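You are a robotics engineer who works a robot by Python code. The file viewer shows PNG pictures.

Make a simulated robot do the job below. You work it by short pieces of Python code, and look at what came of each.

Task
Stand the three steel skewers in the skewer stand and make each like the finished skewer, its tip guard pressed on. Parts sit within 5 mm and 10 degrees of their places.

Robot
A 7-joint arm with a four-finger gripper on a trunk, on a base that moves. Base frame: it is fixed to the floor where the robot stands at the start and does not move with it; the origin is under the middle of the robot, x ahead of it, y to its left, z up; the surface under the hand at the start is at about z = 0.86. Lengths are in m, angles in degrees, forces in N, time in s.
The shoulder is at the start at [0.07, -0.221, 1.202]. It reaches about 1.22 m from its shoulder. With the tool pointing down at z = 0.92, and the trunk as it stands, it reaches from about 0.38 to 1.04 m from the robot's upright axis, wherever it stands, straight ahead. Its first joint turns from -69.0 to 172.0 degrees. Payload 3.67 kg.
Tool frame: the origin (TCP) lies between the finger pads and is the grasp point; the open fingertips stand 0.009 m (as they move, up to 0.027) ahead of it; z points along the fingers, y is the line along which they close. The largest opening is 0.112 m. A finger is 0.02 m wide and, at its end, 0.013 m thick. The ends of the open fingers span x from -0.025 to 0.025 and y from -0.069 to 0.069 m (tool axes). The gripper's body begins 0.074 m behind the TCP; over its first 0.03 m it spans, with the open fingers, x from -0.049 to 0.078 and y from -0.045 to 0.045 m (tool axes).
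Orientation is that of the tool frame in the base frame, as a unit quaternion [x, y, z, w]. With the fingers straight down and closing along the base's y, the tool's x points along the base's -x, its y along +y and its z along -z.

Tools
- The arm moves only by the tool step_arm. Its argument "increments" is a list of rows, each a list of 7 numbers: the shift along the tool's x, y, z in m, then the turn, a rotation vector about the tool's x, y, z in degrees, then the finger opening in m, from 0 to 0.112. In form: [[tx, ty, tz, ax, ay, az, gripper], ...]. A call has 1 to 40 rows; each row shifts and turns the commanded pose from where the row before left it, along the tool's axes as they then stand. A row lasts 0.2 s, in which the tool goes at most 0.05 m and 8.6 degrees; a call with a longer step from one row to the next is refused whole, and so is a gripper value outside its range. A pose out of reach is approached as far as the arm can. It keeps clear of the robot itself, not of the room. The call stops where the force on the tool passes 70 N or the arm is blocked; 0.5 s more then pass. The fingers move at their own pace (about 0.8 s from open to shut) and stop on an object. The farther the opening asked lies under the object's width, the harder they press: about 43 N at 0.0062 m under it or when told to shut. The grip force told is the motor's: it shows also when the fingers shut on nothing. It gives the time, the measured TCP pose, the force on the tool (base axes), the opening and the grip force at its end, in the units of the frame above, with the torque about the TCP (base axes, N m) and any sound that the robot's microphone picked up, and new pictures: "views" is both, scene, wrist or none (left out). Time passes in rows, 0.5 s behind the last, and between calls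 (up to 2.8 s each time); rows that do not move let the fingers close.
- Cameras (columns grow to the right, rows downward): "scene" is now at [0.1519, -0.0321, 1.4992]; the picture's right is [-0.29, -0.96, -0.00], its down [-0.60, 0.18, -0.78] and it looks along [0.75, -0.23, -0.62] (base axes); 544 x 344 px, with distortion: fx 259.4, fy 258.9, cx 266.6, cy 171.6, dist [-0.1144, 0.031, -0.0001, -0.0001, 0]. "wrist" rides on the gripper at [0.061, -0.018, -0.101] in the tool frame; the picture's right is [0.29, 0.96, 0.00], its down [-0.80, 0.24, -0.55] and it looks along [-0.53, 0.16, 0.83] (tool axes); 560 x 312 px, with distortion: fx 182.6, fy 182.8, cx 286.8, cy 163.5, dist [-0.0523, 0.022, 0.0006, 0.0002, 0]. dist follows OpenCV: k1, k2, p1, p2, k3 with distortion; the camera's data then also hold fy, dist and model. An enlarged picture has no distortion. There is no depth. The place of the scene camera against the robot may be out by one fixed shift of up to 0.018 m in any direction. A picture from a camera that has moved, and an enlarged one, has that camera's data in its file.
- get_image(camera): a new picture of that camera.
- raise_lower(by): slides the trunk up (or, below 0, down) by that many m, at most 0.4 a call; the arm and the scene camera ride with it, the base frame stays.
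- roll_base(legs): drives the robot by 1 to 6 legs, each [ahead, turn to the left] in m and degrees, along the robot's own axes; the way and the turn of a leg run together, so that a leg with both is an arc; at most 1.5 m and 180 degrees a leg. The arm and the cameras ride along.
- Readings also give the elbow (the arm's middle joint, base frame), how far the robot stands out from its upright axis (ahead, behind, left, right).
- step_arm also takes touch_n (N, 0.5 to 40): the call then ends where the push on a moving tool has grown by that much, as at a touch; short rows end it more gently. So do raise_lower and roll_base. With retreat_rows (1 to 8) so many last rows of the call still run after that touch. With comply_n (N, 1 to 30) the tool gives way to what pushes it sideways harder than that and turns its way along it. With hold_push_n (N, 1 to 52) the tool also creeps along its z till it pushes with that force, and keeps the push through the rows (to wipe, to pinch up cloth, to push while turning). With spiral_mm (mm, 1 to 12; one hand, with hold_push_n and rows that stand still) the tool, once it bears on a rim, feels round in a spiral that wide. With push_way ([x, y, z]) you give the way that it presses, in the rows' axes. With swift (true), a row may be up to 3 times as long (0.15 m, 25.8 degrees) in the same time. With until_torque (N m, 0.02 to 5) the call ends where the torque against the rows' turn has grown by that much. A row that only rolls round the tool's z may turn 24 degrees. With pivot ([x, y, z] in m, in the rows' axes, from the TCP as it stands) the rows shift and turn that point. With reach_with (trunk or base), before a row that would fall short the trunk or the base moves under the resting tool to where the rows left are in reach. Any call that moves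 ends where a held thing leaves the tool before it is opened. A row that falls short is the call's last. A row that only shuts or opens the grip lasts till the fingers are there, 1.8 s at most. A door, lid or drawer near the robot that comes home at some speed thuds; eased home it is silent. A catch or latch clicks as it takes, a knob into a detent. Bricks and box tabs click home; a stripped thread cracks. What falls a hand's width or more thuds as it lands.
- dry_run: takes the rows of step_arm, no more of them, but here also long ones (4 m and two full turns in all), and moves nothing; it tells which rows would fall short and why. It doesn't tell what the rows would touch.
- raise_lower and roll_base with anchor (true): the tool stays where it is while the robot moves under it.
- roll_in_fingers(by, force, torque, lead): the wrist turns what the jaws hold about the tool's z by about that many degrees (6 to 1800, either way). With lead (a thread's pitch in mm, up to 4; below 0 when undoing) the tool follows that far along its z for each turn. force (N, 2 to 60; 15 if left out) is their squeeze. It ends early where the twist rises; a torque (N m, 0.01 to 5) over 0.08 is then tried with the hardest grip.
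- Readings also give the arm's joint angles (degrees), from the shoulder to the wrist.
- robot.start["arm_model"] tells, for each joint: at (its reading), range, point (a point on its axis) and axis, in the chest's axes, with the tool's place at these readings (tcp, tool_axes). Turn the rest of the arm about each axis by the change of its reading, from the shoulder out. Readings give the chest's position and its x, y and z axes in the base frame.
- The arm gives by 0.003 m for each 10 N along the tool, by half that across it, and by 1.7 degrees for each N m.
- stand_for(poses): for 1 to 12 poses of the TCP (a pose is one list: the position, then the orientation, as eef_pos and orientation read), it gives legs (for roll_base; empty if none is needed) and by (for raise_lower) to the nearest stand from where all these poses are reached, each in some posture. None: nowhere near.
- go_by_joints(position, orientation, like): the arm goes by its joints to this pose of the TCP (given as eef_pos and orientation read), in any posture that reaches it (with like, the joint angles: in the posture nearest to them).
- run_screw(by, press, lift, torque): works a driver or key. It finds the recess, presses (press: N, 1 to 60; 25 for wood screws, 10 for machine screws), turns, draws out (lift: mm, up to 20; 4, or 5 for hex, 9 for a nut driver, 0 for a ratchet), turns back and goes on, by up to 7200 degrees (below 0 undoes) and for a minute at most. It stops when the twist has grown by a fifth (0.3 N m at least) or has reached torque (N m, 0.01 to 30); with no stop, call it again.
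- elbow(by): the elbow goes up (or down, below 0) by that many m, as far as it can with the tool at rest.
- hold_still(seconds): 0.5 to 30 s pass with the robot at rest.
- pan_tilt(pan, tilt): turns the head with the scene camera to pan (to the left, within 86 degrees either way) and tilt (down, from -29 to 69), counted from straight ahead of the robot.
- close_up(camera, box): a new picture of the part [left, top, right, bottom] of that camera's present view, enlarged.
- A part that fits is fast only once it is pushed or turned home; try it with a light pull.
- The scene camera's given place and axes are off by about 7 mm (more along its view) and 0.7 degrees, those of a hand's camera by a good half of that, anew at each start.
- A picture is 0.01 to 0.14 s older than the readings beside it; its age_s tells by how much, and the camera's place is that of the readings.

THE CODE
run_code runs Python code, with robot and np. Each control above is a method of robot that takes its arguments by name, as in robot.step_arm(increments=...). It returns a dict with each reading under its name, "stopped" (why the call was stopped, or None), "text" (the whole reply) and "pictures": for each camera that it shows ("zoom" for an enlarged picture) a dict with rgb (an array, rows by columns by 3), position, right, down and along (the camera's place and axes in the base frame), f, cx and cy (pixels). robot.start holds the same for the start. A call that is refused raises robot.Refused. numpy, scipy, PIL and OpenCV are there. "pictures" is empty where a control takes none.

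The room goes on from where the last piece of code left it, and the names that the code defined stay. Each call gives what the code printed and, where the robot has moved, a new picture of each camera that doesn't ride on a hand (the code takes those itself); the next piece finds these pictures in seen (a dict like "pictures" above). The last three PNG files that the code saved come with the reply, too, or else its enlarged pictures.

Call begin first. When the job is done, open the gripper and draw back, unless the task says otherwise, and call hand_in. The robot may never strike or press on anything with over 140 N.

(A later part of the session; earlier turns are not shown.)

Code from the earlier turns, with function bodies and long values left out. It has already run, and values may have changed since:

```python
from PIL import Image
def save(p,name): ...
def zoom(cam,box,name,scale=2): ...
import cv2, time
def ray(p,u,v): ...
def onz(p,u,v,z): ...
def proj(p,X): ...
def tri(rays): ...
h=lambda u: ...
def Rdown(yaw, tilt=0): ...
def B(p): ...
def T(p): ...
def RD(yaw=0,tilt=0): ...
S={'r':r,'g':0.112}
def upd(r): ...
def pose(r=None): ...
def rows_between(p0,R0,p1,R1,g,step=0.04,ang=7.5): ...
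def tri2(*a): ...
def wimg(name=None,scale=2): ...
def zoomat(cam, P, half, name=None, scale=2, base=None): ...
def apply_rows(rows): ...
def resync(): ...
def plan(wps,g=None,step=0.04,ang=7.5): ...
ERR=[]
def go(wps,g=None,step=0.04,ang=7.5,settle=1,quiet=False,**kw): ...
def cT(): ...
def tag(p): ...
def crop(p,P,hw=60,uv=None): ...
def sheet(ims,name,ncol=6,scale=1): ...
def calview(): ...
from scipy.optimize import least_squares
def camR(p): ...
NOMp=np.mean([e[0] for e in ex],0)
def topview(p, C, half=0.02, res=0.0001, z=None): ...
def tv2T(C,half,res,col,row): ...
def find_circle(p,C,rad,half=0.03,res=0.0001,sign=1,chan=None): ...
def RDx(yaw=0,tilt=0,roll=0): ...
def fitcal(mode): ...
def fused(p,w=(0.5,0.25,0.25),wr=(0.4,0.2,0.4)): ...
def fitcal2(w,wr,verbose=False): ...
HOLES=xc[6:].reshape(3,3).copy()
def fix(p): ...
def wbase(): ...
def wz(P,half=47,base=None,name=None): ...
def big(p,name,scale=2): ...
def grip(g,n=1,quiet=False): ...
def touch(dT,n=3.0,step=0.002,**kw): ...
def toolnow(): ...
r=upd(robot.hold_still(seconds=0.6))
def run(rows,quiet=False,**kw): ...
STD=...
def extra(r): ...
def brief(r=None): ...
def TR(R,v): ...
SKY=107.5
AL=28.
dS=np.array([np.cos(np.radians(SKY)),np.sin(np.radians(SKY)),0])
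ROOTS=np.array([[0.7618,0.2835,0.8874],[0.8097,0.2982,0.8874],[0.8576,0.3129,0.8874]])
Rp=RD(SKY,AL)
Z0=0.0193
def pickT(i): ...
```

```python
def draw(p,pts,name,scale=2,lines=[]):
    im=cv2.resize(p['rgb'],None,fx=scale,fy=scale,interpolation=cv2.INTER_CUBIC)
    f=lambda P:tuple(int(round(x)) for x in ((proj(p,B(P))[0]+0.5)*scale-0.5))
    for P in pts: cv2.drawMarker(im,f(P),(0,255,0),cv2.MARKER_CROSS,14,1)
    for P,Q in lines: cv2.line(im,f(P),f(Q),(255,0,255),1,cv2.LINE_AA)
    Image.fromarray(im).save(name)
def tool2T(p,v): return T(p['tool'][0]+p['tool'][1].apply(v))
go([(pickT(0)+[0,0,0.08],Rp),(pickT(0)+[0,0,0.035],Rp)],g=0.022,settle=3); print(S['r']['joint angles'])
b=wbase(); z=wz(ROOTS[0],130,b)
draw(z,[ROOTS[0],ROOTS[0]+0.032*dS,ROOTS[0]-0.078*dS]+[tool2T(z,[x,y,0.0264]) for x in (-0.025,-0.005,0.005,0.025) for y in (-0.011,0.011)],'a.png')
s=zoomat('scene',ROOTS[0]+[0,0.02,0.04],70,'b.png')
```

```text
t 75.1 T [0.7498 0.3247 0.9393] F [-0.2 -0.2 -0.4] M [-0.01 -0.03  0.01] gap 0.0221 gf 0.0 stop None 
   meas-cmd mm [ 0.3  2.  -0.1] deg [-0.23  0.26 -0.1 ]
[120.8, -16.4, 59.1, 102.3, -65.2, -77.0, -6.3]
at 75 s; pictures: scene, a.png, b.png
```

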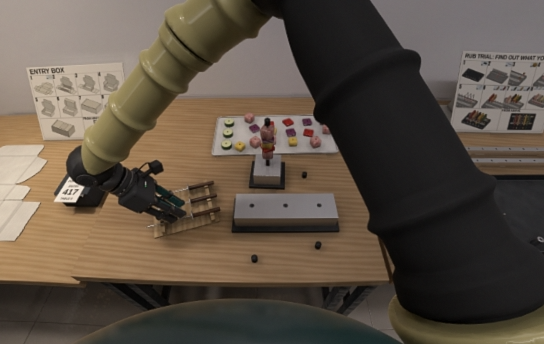

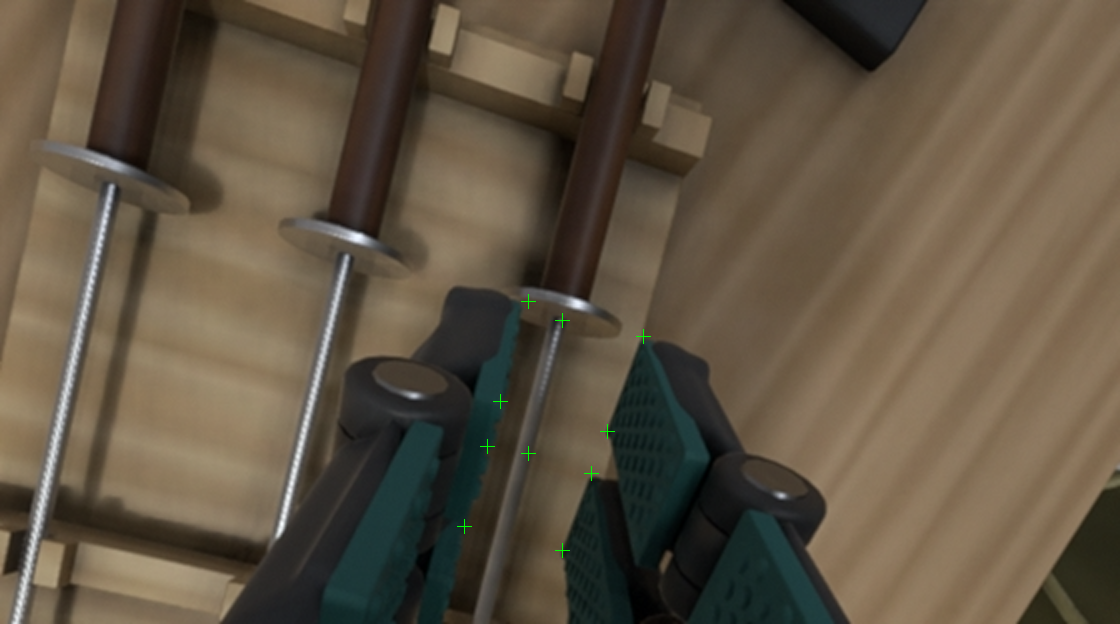

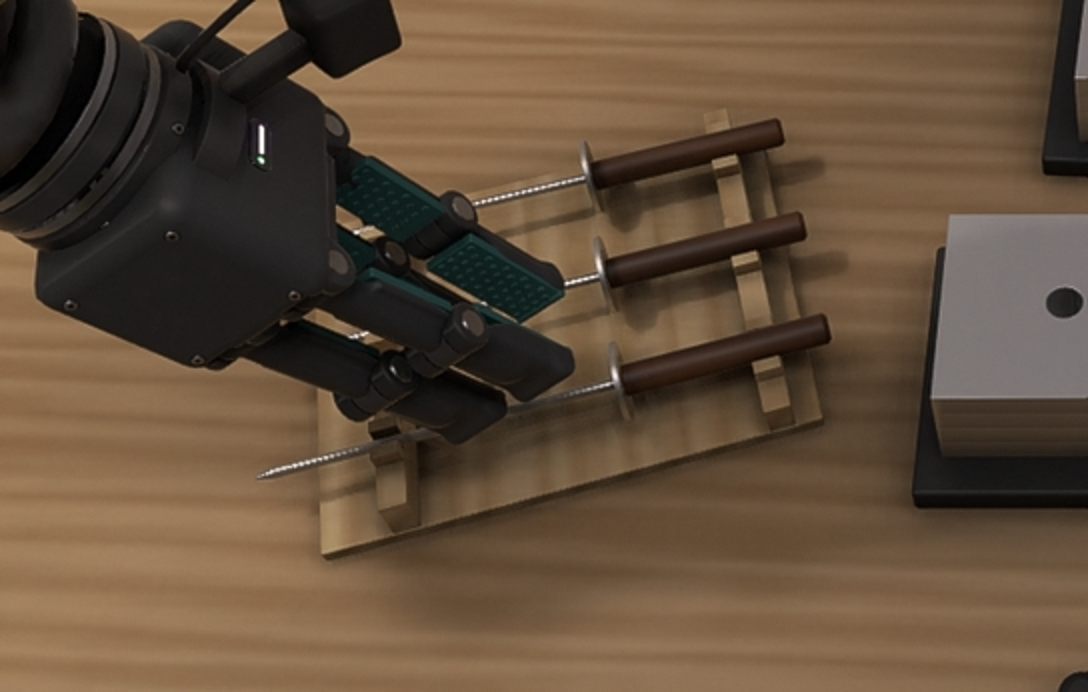

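```python
go([(pickT(0)+[0,0,0.008],Rp)],quiet=True)
r=touch([0,0,-0.012],2.5,0.001)
print(cT()-pickT(0))
go([(cT()+[0,0,0.001],None)],quiet=True)
b=wbase(); z=wz(ROOTS[0],130,b)
draw(z,[ROOTS[0],ROOTS[0]+0.032*dS,ROOTS[0]-0.078*dS],'a.png')
```

```text
TOUCH at [0.7495 0.3227 0.9016] F [-0.6  1.3  1.6] M [0.07 0.02 0.04] gap 0.0221 
[ 0.      0.     -0.0029]
at 80 s; pictures: scene, a.png
```

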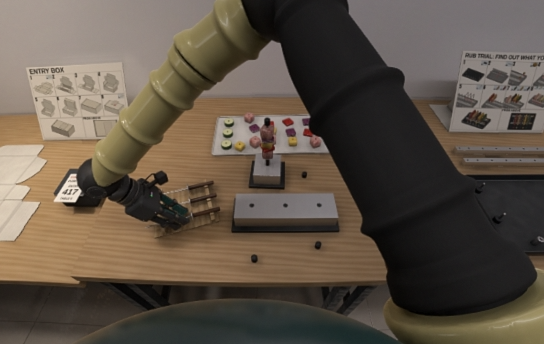

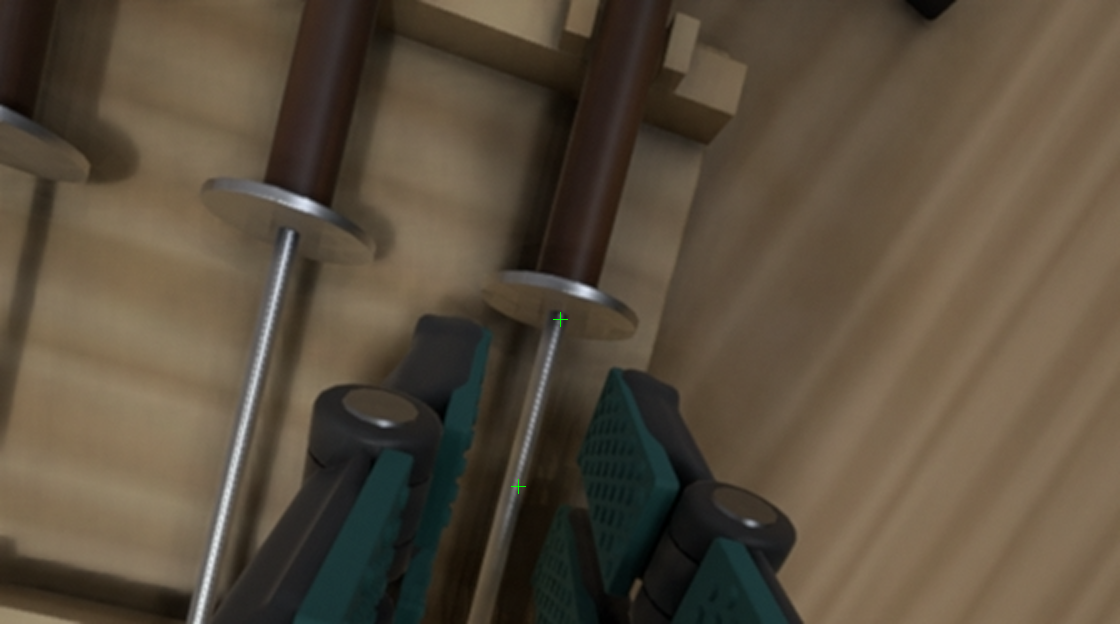

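```python
grip(0.008,2,True); grip(0.0,3)
b=wbase(); z=wz(ROOTS[0],130,b); draw(z,[ROOTS[0],ROOTS[0]+0.032*dS],'a.png')
go([(cT()+[0,0,0.015],None)],step=0.004,settle=3)
b=wbase(); z=wz(ROOTS[0]+[0,0,0.015],130,b); draw(z,[ROOTS[0]+[0,0,0.015]],'b.png')
s=zoomat('scene',ROOTS[0]+[0,0.02,0.04],70,'c.png')
```

```text
t 81.5 T [0.7507 0.3224 0.9021] F [-0.2  0.2 -0.1] M [-0.   -0.02 -0.02] gap 0.0039 gf 39.7 stop None 
t 83.2 T [0.7502 0.3234 0.9176] F [ 0.1 -0.1 -0.5] M [ 0.06  0.03 -0.02] gap 0.0039 gf 39.6 stop None 
   meas-cmd mm [0.7 0.7 0. ] deg [-0.15  0.18 -0.08]
at 83 s; pictures: scene, a.png, b.png, c.png
```

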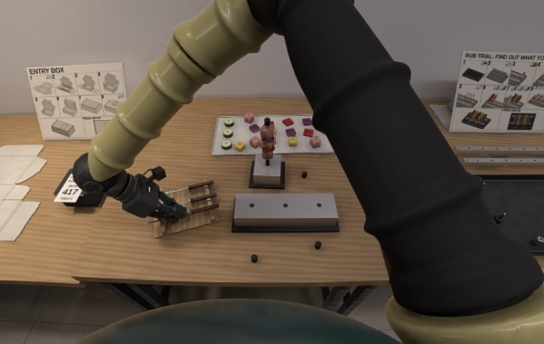

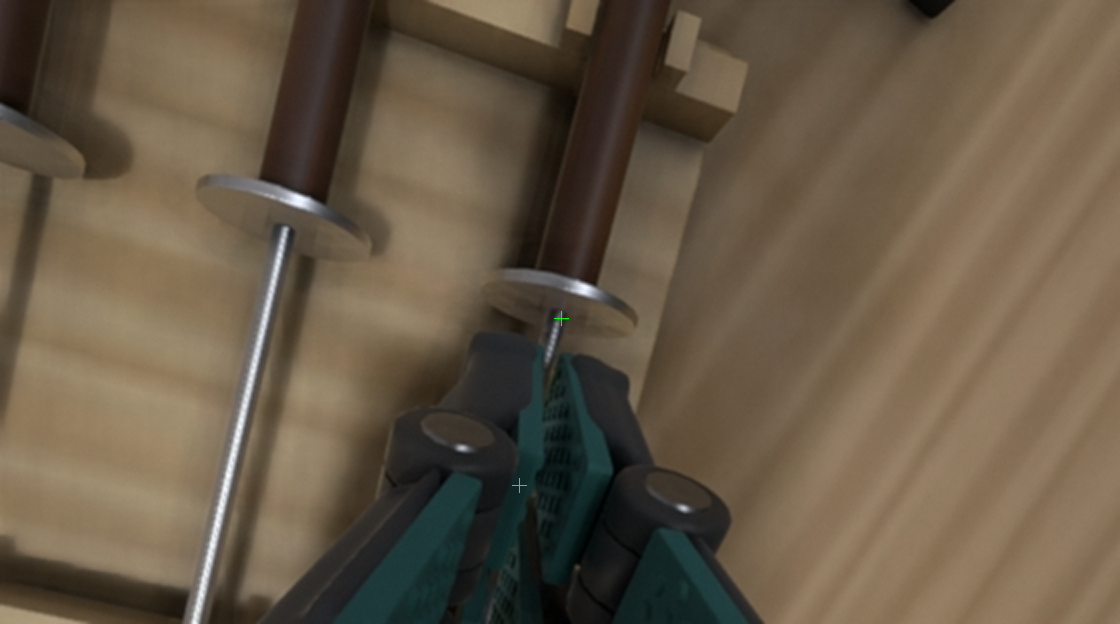

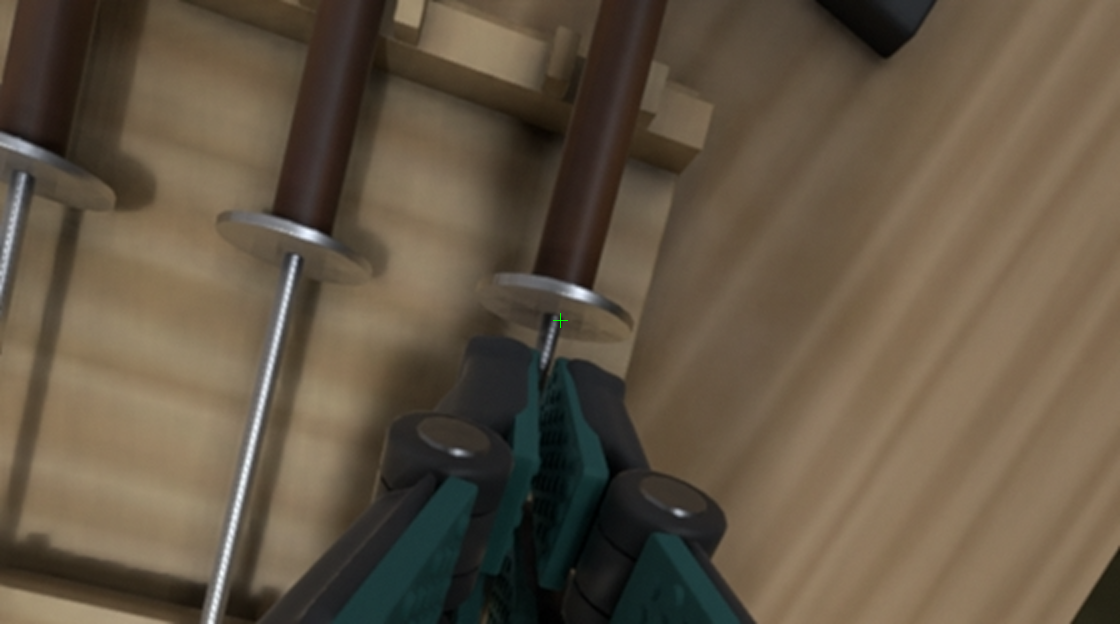

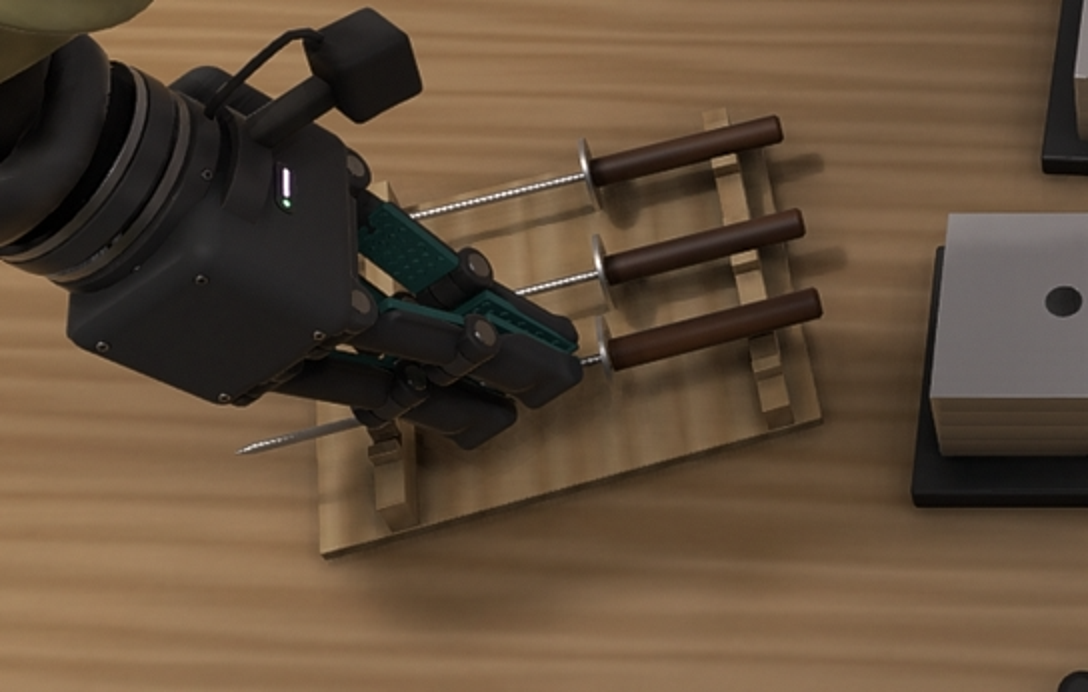

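```python
Ri=RD(95,AL-90)
hd=np.array([np.cos(np.radians(AL)),0,np.sin(np.radians(AL))])
ROOT_t=np.array([0.0298,0,0.0330]); END_t=ROOT_t+0.078*hd
def insT(i,hgt,R=None,E=None):
    R=Ri if R is None else R; E=END_t if E is None else E
    return HOLES[i]+[0,0,hgt]-TR(R,E)
go([(cT()+[0,0,0.15],None),((0.76,0.25,1.08),RD(100,-15)),((0.76,0.2,1.08),Ri)],step=0.03,ang=6)
go([(insT(0,0.04),Ri),(insT(0,0.02),Ri)],step=0.02,settle=3); print(S['r']['joint angles'])
b=wbase(); big(b,'a.png')
z=wz(tool2T(b,END_t-0.03*hd),90,b); draw(z,[tool2T(z,END_t),tool2T(z,ROOT_t),HOLES[0]],'b.png')
s=zoomat('scene',HOLES[0]+[0.01,0.0,0.09],80,'c.png')
```

```text
t 88.6 T [0.7592 0.201  1.0803] F [0.  0.8 0.3] M [-0.03 -0.01 -0.01] gap 0.0039 gf 39.4 stop None 
   meas-cmd mm [-0.8  1.   0.3] deg [ 0.08 -0.23  0.2 ]
t 90.7 T [0.7804 0.1052 1.055 ] F [-0.1  0.1 -0.5] M [-0.02  0.   -0.02] gap 0.0039 gf 39.4 stop None 
   meas-cmd mm [1.3 1.3 2.8] deg [-0.03 -0.12  0.16]
[88.0, 56.8, 86.4, 131.2, -58.2, -31.3, -41.6]
at 91 s; pictures: scene, a.png, b.png, c.png
```

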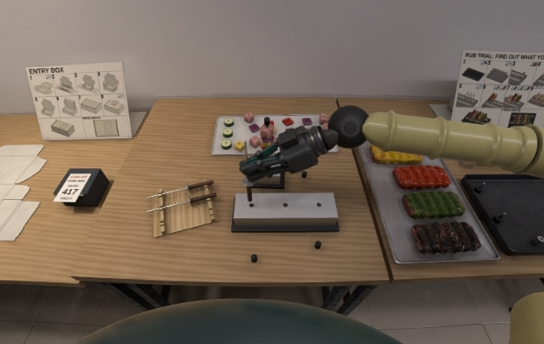

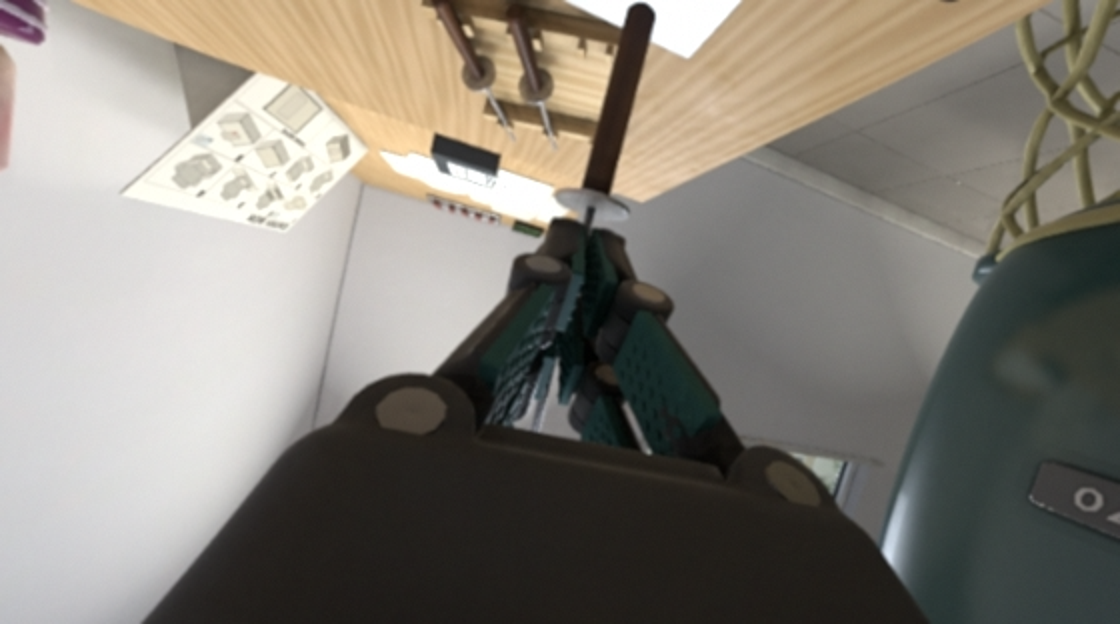

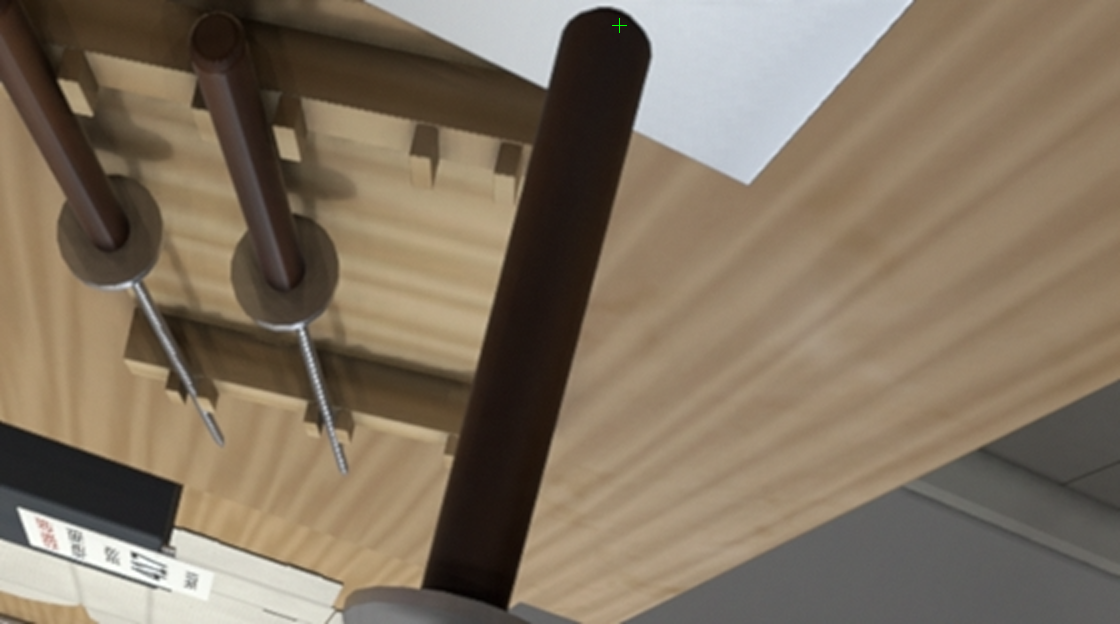

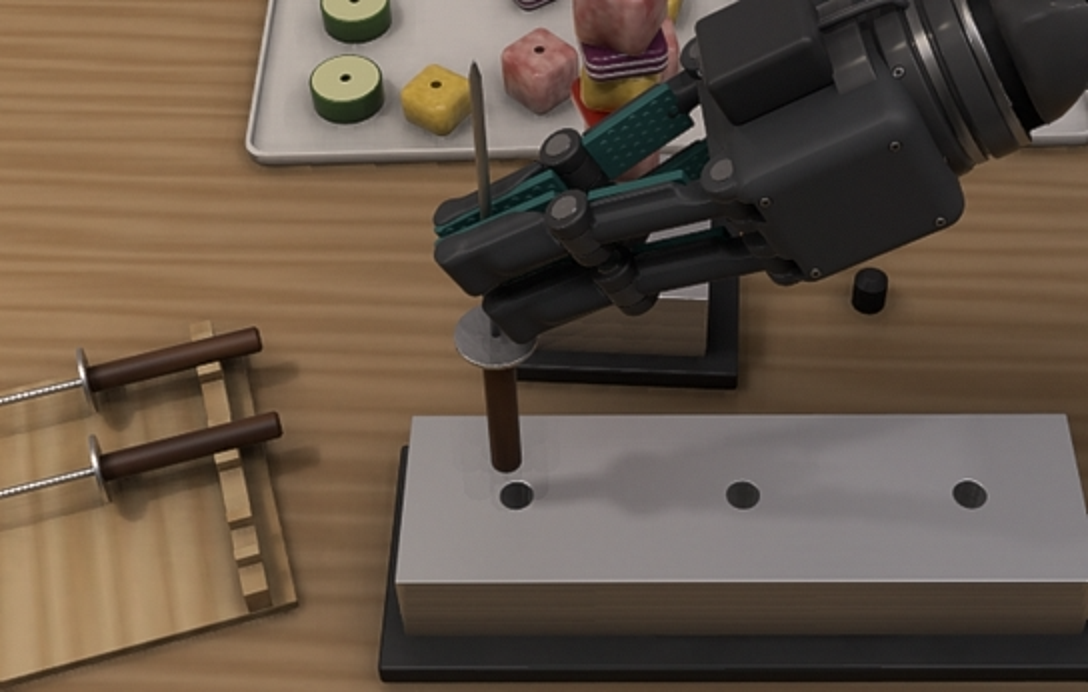

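```python
# scene camera correction from the three holes
def scene_fit(s,uvs,Ps):
    def res(x):
        q=dict(s); q['position']=np.array(s['position'])+x
        return np.r_[(proj(q,B(np.array(Ps)))-np.array(uvs)).ravel(),x*30]
    f=least_squares(res,np.zeros(3)); q=dict(s); q['position']=np.array(s['position'])+f.x
    return q,f.x,f.fun
sq,dx,fun=scene_fit(s,[(h(516),h(494)),(h(742),h(494)),(h(969),h(494))],HOLES); print(T(dx),fun)
SDX=dx
X,e=tri([ray(sq,h(506),h(460)),ray(z,h(606),h(42))]); print('end',T(X),e,'pred',tool2T(z,END_t),'hole',HOLES[0])
print('tool',z['tool'][1].inv().apply(X-z['tool'][0]),END_t)
P,Q=z['tool']
draw(sq,[tool2T(z,END_t),tool2T(z,ROOT_t),tool2T(z,ROOT_t-0.126*hd),T(X)]+list(HOLES),'a.png')
```

```text
[-0.0104 -0.0146  0.0025] [-0.1436 -0.4428  0.2632  0.019  -0.1092  0.4278 -0.4468 -0.2979  0.0738]
end [0.7786 0.1221 0.9344] [0.0004608405094407159, 0.00046084050944077403] pred [0.7784 0.1198 0.9341] hole [0.7778 0.119  0.9124]
tool [ 0.0974 -0.0004  0.0715] [0.0987 0.     0.0696]
at 91 s; pictures: a.png
```

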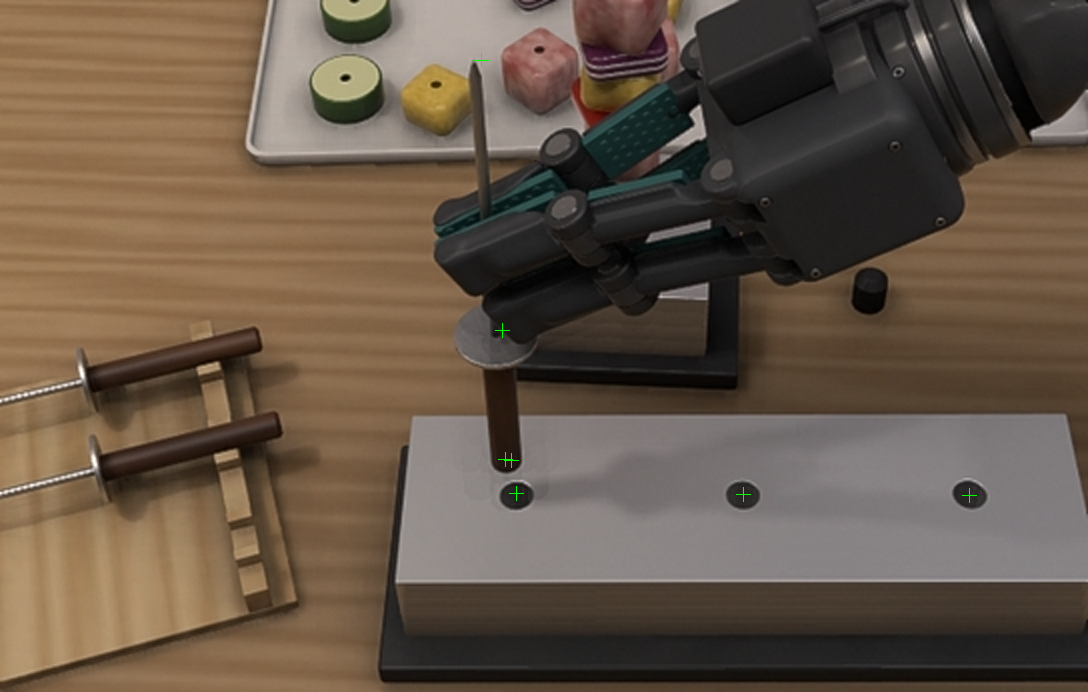

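```python
go([(cT()+[-0.0008,-0.003,-0.018],None)],step=0.006,settle=3)
b=wbase()
z=wz(tool2T(b,END_t),47,b); draw(z,[tool2T(z,END_t),HOLES[0]],'a.png')
s=zoomat('scene',HOLES[0]+[0.01,0.015,0.01],46,'b.png'); print(toolnow()[0])
```

```text
t 92.2 T [0.778  0.1006 1.0348] F [ 0.2 -0.3  0.1] M [-0.01 -0.   -0.01] gap 0.0039 gf 39.4 stop None 
   meas-cmd mm [-0.4 -0.3  0.6] deg [ 0.16 -0.17  0.15]
[0.7776 0.1009 1.0345]
at 92 s; pictures: scene, a.png, b.png
```

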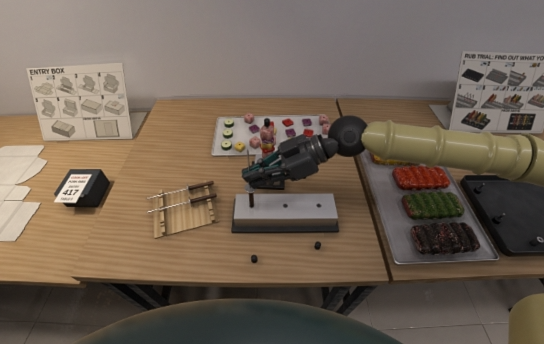

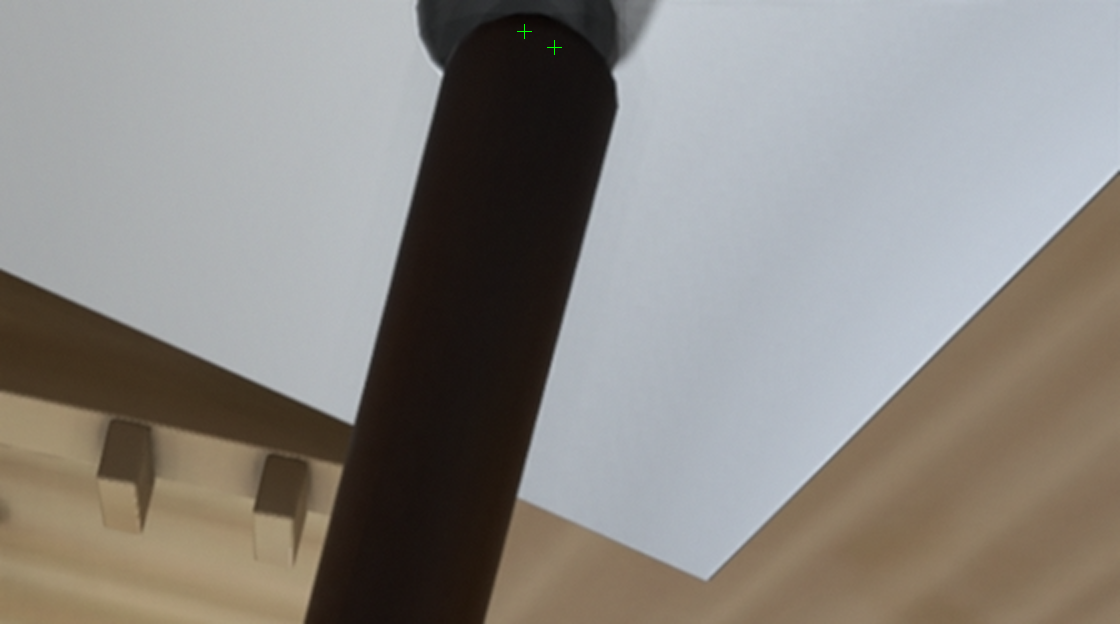

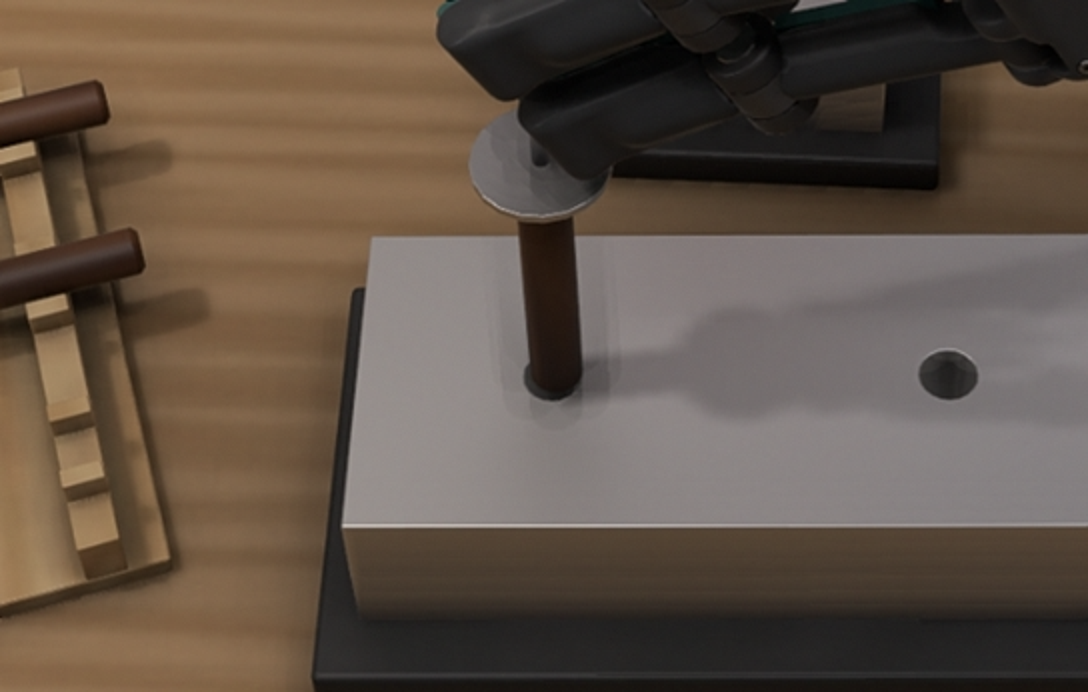

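```python
go([(cT()+[0.0017,0.0008,0],None)],step=0.006,settle=3)
b=wbase()
z=wz(tool2T(b,END_t),47,b); draw(z,[tool2T(z,END_t),HOLES[0]],'a.png')
r=touch([0,0,-0.015],4,0.001)
s=zoomat('scene',HOLES[0]+[0.01,0.015,0.01],46,'b.png'); print(toolnow()[0])
```

```text
t 93.1 T [0.7795 0.1024 1.0353] F [-0.1  0.2  0. ] M [ 0.02 -0.03 -0.01] gap 0.0039 gf 39.4 stop None 
   meas-cmd mm [-0.5  0.7  1.1] deg [-0.03 -0.12  0.16]
t 96.4 T [0.7789 0.1031 1.0186] F [-0.1 -1.2 -0.3] M [0.   0.05 0.01] gap 0.0039 gf 39.7 stop None 
   meas-cmd mm [-1.2  1.4 -0.6] deg [-0.03 -0.12  0.16]
[0.7798 0.1026 1.0194]
at 96 s; pictures: scene, a.png, b.png
```

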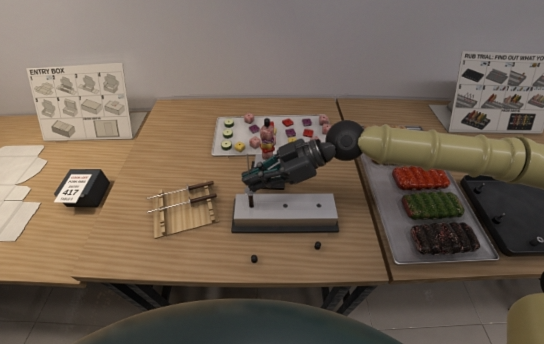

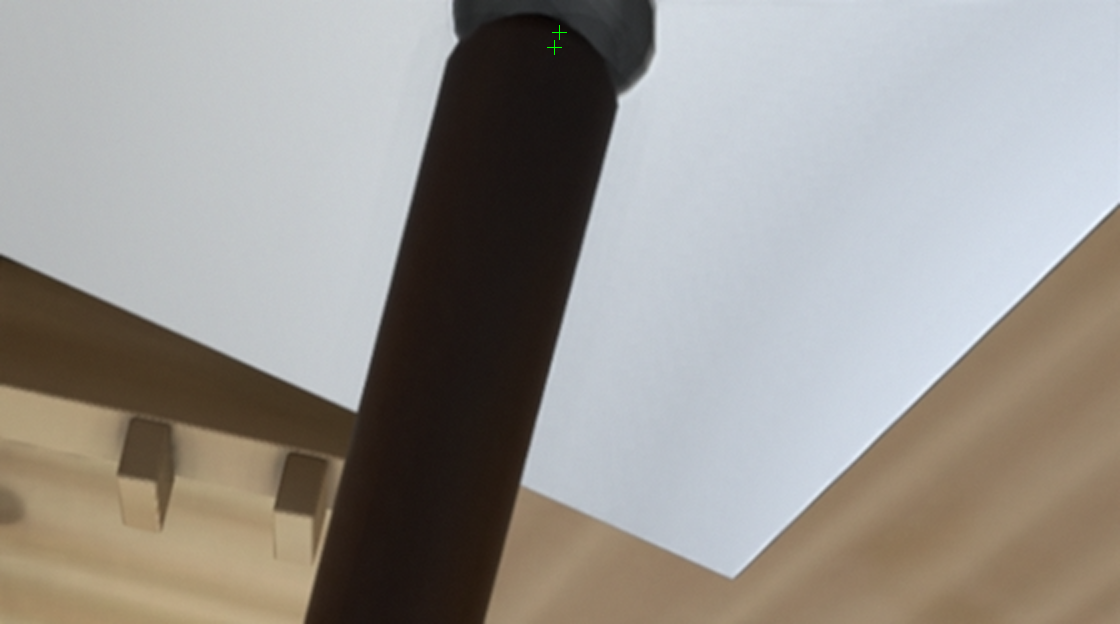

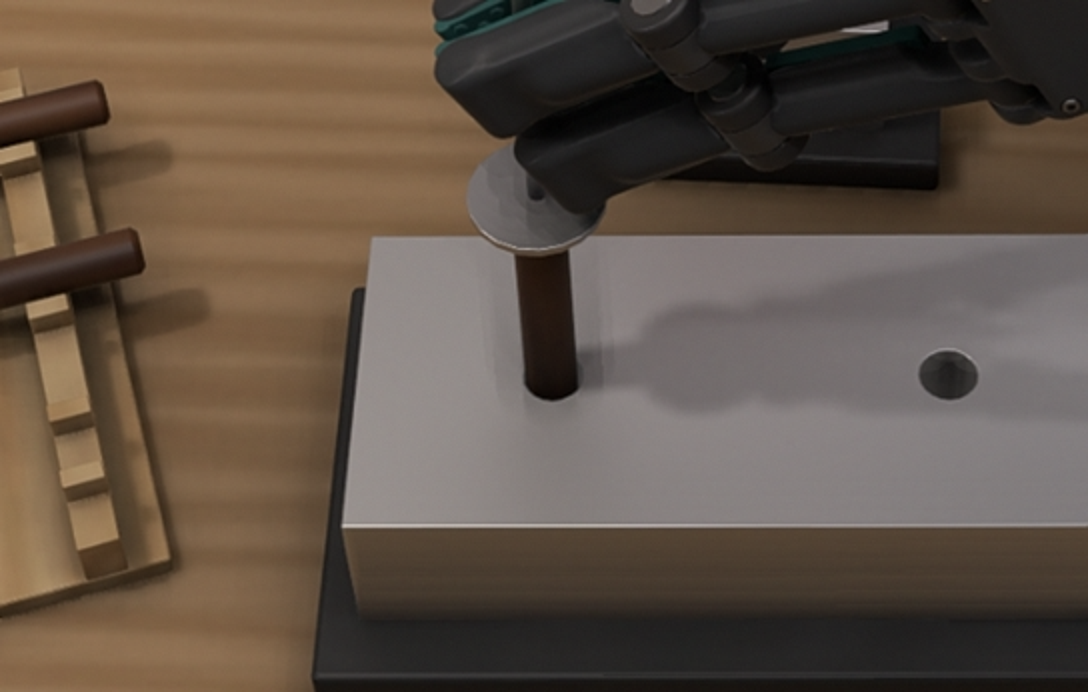

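```python
go([(cT()+[0,-0.0005,0],None)],quiet=True)
r=touch([0,0,-0.042],5,0.002)
r=upd(robot.hold_still(seconds=0.6)); brief()
s=zoomat('scene',HOLES[0]+[0.01,-0.02,0.04],70,'b.png'); print(toolnow()[0])
```

```text
TOUCH at [0.78   0.1012 0.9924] F [ 0.7 -0.2  1.5] M [-0.06 -0.01  0.02] gap 0.0039 
t 101.3 T [0.7797 0.1017 0.9931] F [ 0.5 -0.3  1.4] M [-0.   -0.05  0.01] gap 0.0039 gf 39.6 stop None 
[0.7794 0.1022 0.9925]
at 101 s; pictures: scene, b.png
```

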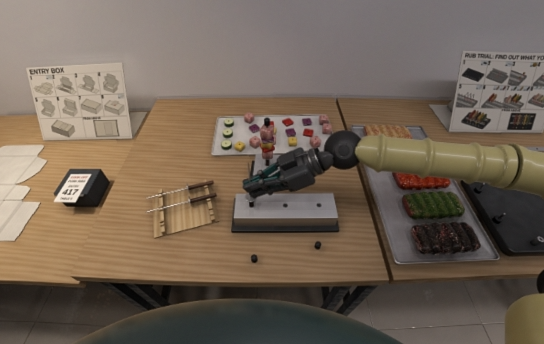

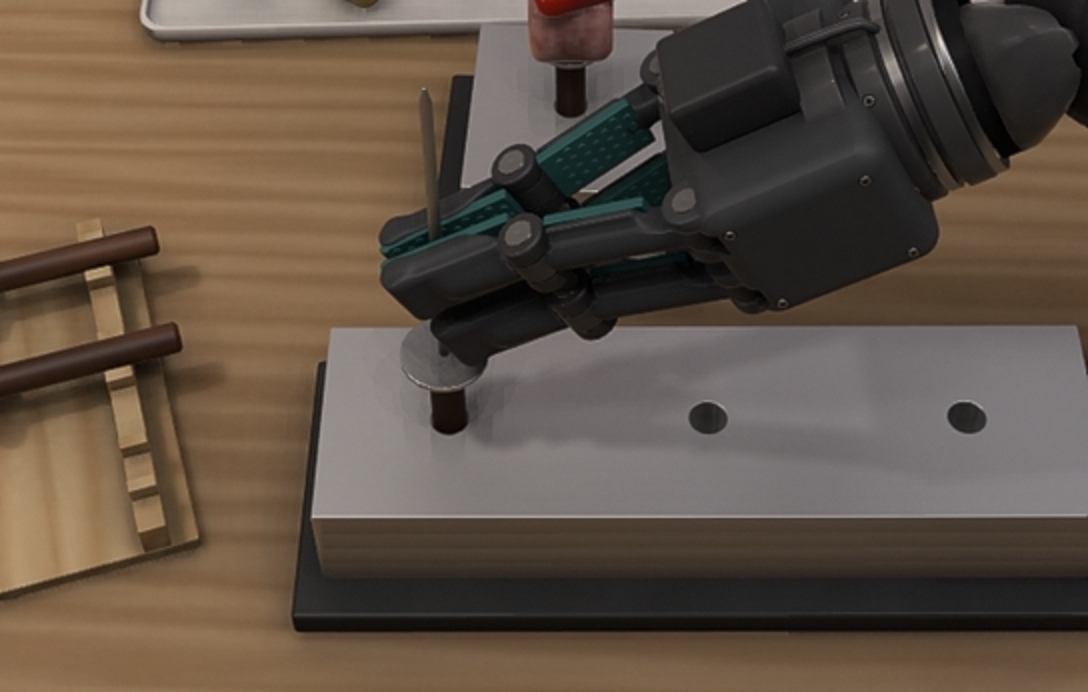

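```python
zb0=cT()[2]
r=touch([0,0,-0.008],10,0.001); print(cT()[2]-zb0)
go([(np.r_[cT()[:2],zb0+0.0003],None)],settle=2)
grip(0.012,2,True); grip(0.035,2)
back=TR(Ri,[0,0,-1]); back[2]=0; back/=np.linalg.norm(back)
go([(cT()+back*0.05+[0,0,0.015],None)],step=0.015)
s=zoomat('scene',HOLES[0]+[0.01,-0.02,0.08],70,'b.png')
b=wbase(); big(b,'a.png')
```

```text
TOUCH at [0.78   0.1012 0.9925] F [-0.2  0.9  1.2] M [-0.02 -0.02  0.  ] gap 0.0039 
5.0000000000105516e-05
t 103.7 T [0.78   0.1016 0.993 ] F [0.1 0.7 1.2] M [ 0.05  0.01 -0.03] gap 0.0039 gf 39.8 stop None 
   meas-cmd mm [-0.1  0.4  0.3] deg [ 0.08 -0.23  0.2 ]
t 105.9 T [0.7806 0.1021 0.9918] F [-0.1 -0.  -0.1] M [-0.01  0.05 -0.02] gap 0.0348 gf 0.1 stop None 
t 107.3 T [0.7831 0.0519 1.0074] F [-0.3 -0.   0.2] M [-0.01 -0.   -0.01] gap 0.0348 gf 0.0 stop None 
   meas-cmd mm [-1.3  0.5 -0.3] deg [0.08 0.25 0.25]
at 107 s; pictures: scene, b.png, a.png
```

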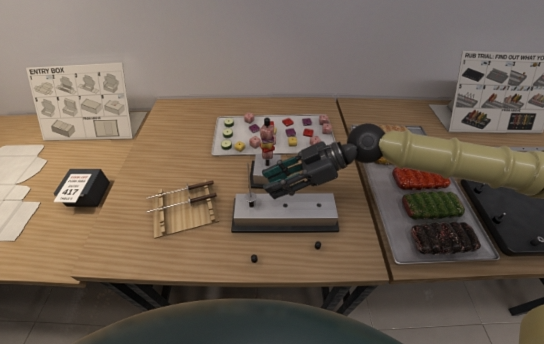

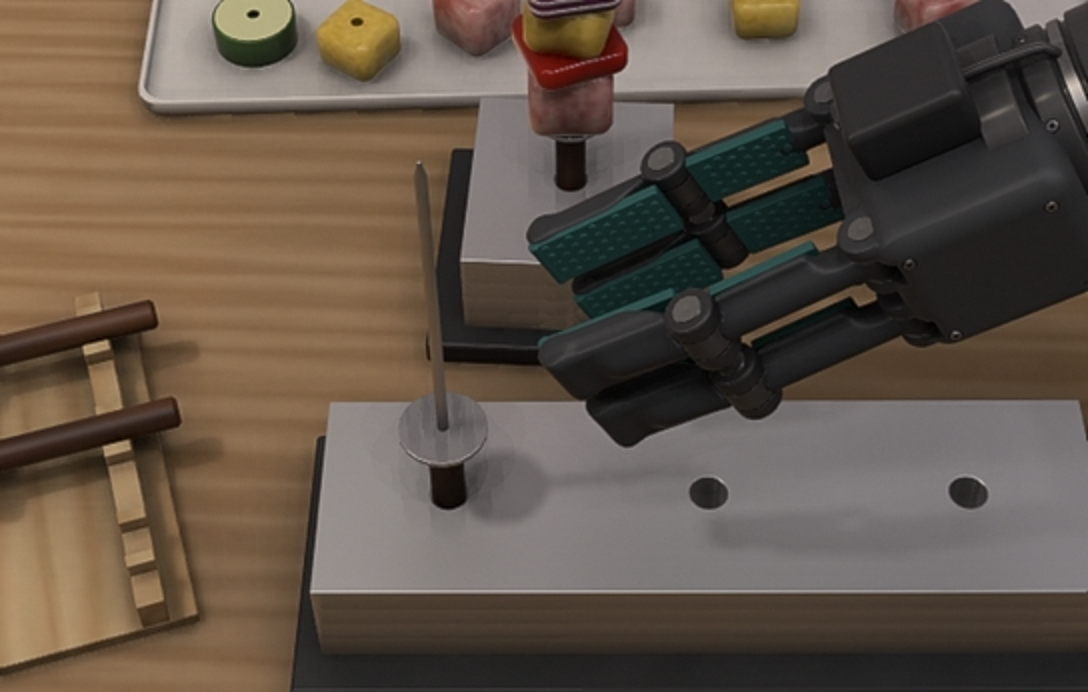

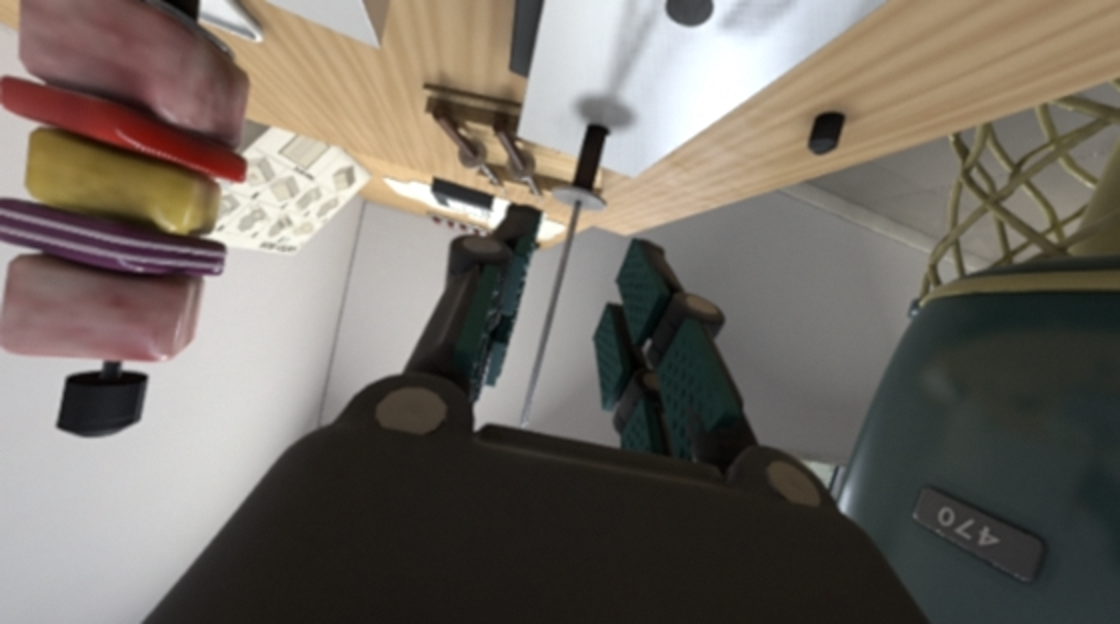

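```python
MV=[]
def modelview(half=100,name=None):
    b=wbase(); z=wz([0.922,0.077,1.015],half,b,name); MV.append((b,z)); return z
modelview(150,'a.png')
def toRack(i):
    return [(np.r_[cT()[:2],1.15],None),((0.79,0.05,1.16),RD(100,-30)),((0.79,0.25,1.14),RD(105,0)),(pickT(i)+[0,0,0.12],Rp),(pickT(i)+[0,0,0.03],Rp)]
print(robot.dry_run(increments=plan(toRack(1),step=1,ang=45))['text'])
```

```text
every row is in reach
at 107 s; pictures: scene, a.png
```

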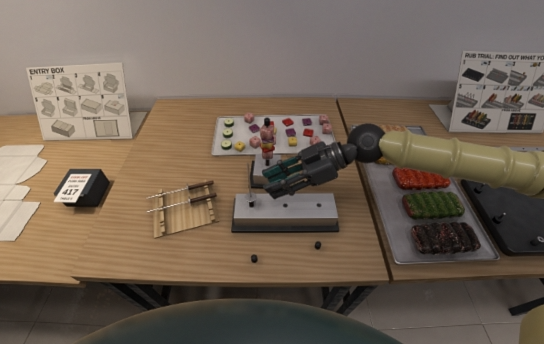

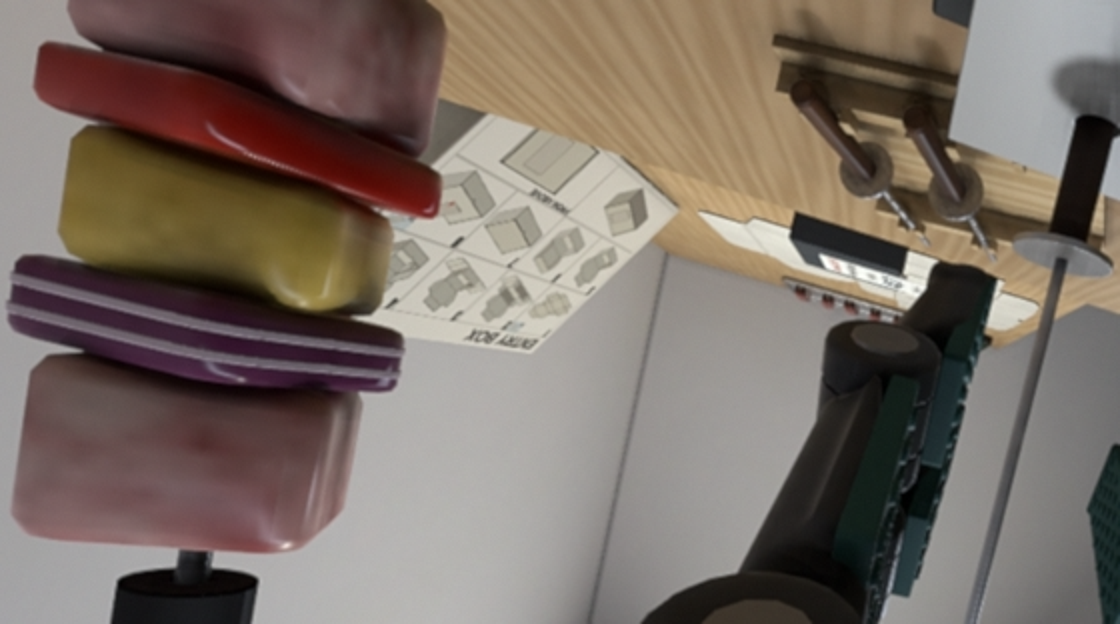

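```python
go(toRack(1),g=0.022,settle=3,step=0.035,ang=7)
def pickskewer(i):
    b=wbase(); z=wz(ROOTS[i],100,b); draw(z,[ROOTS[i],ROOTS[i]+0.032*dS],'a.png')
    go([(pickT(i)+[0,0,0.006],Rp)],quiet=True)
    r=touch([0,0,-0.012],2.5,0.001); print(cT()-pickT(i))
    go([(cT()+[0,0,0.001],None)],quiet=True,settle=2)
    b=wbase(); z=wz(ROOTS[i],130,b); draw(z,[ROOTS[i],ROOTS[i]+0.032*dS],'b.png')
    print('root in tool',z['tool'][1].inv().apply(B(ROOTS[i])-z['tool'][0]))
pickskewer(1)
```

```text
t 112.7 T [0.7976 0.3391 0.931 ] F [ 0.   0.2 -0.6] M [ 0.05  0.02 -0.03] gap 0.022 gf 0.1 stop None 
   meas-cmd mm [ 0.2  1.8 -3.4] deg [-0.46 -0.23  0.09]
TOUCH at [0.7974 0.3374 0.9011] F [-0.4 -0.5  0.7] M [-0.01 -0.01 -0.02] gap 0.022 
[ 0.      0.     -0.0033]
root in tool [ 0.0286 -0.0003  0.0334]
at 117 s; pictures: scene, a.png, b.png
```

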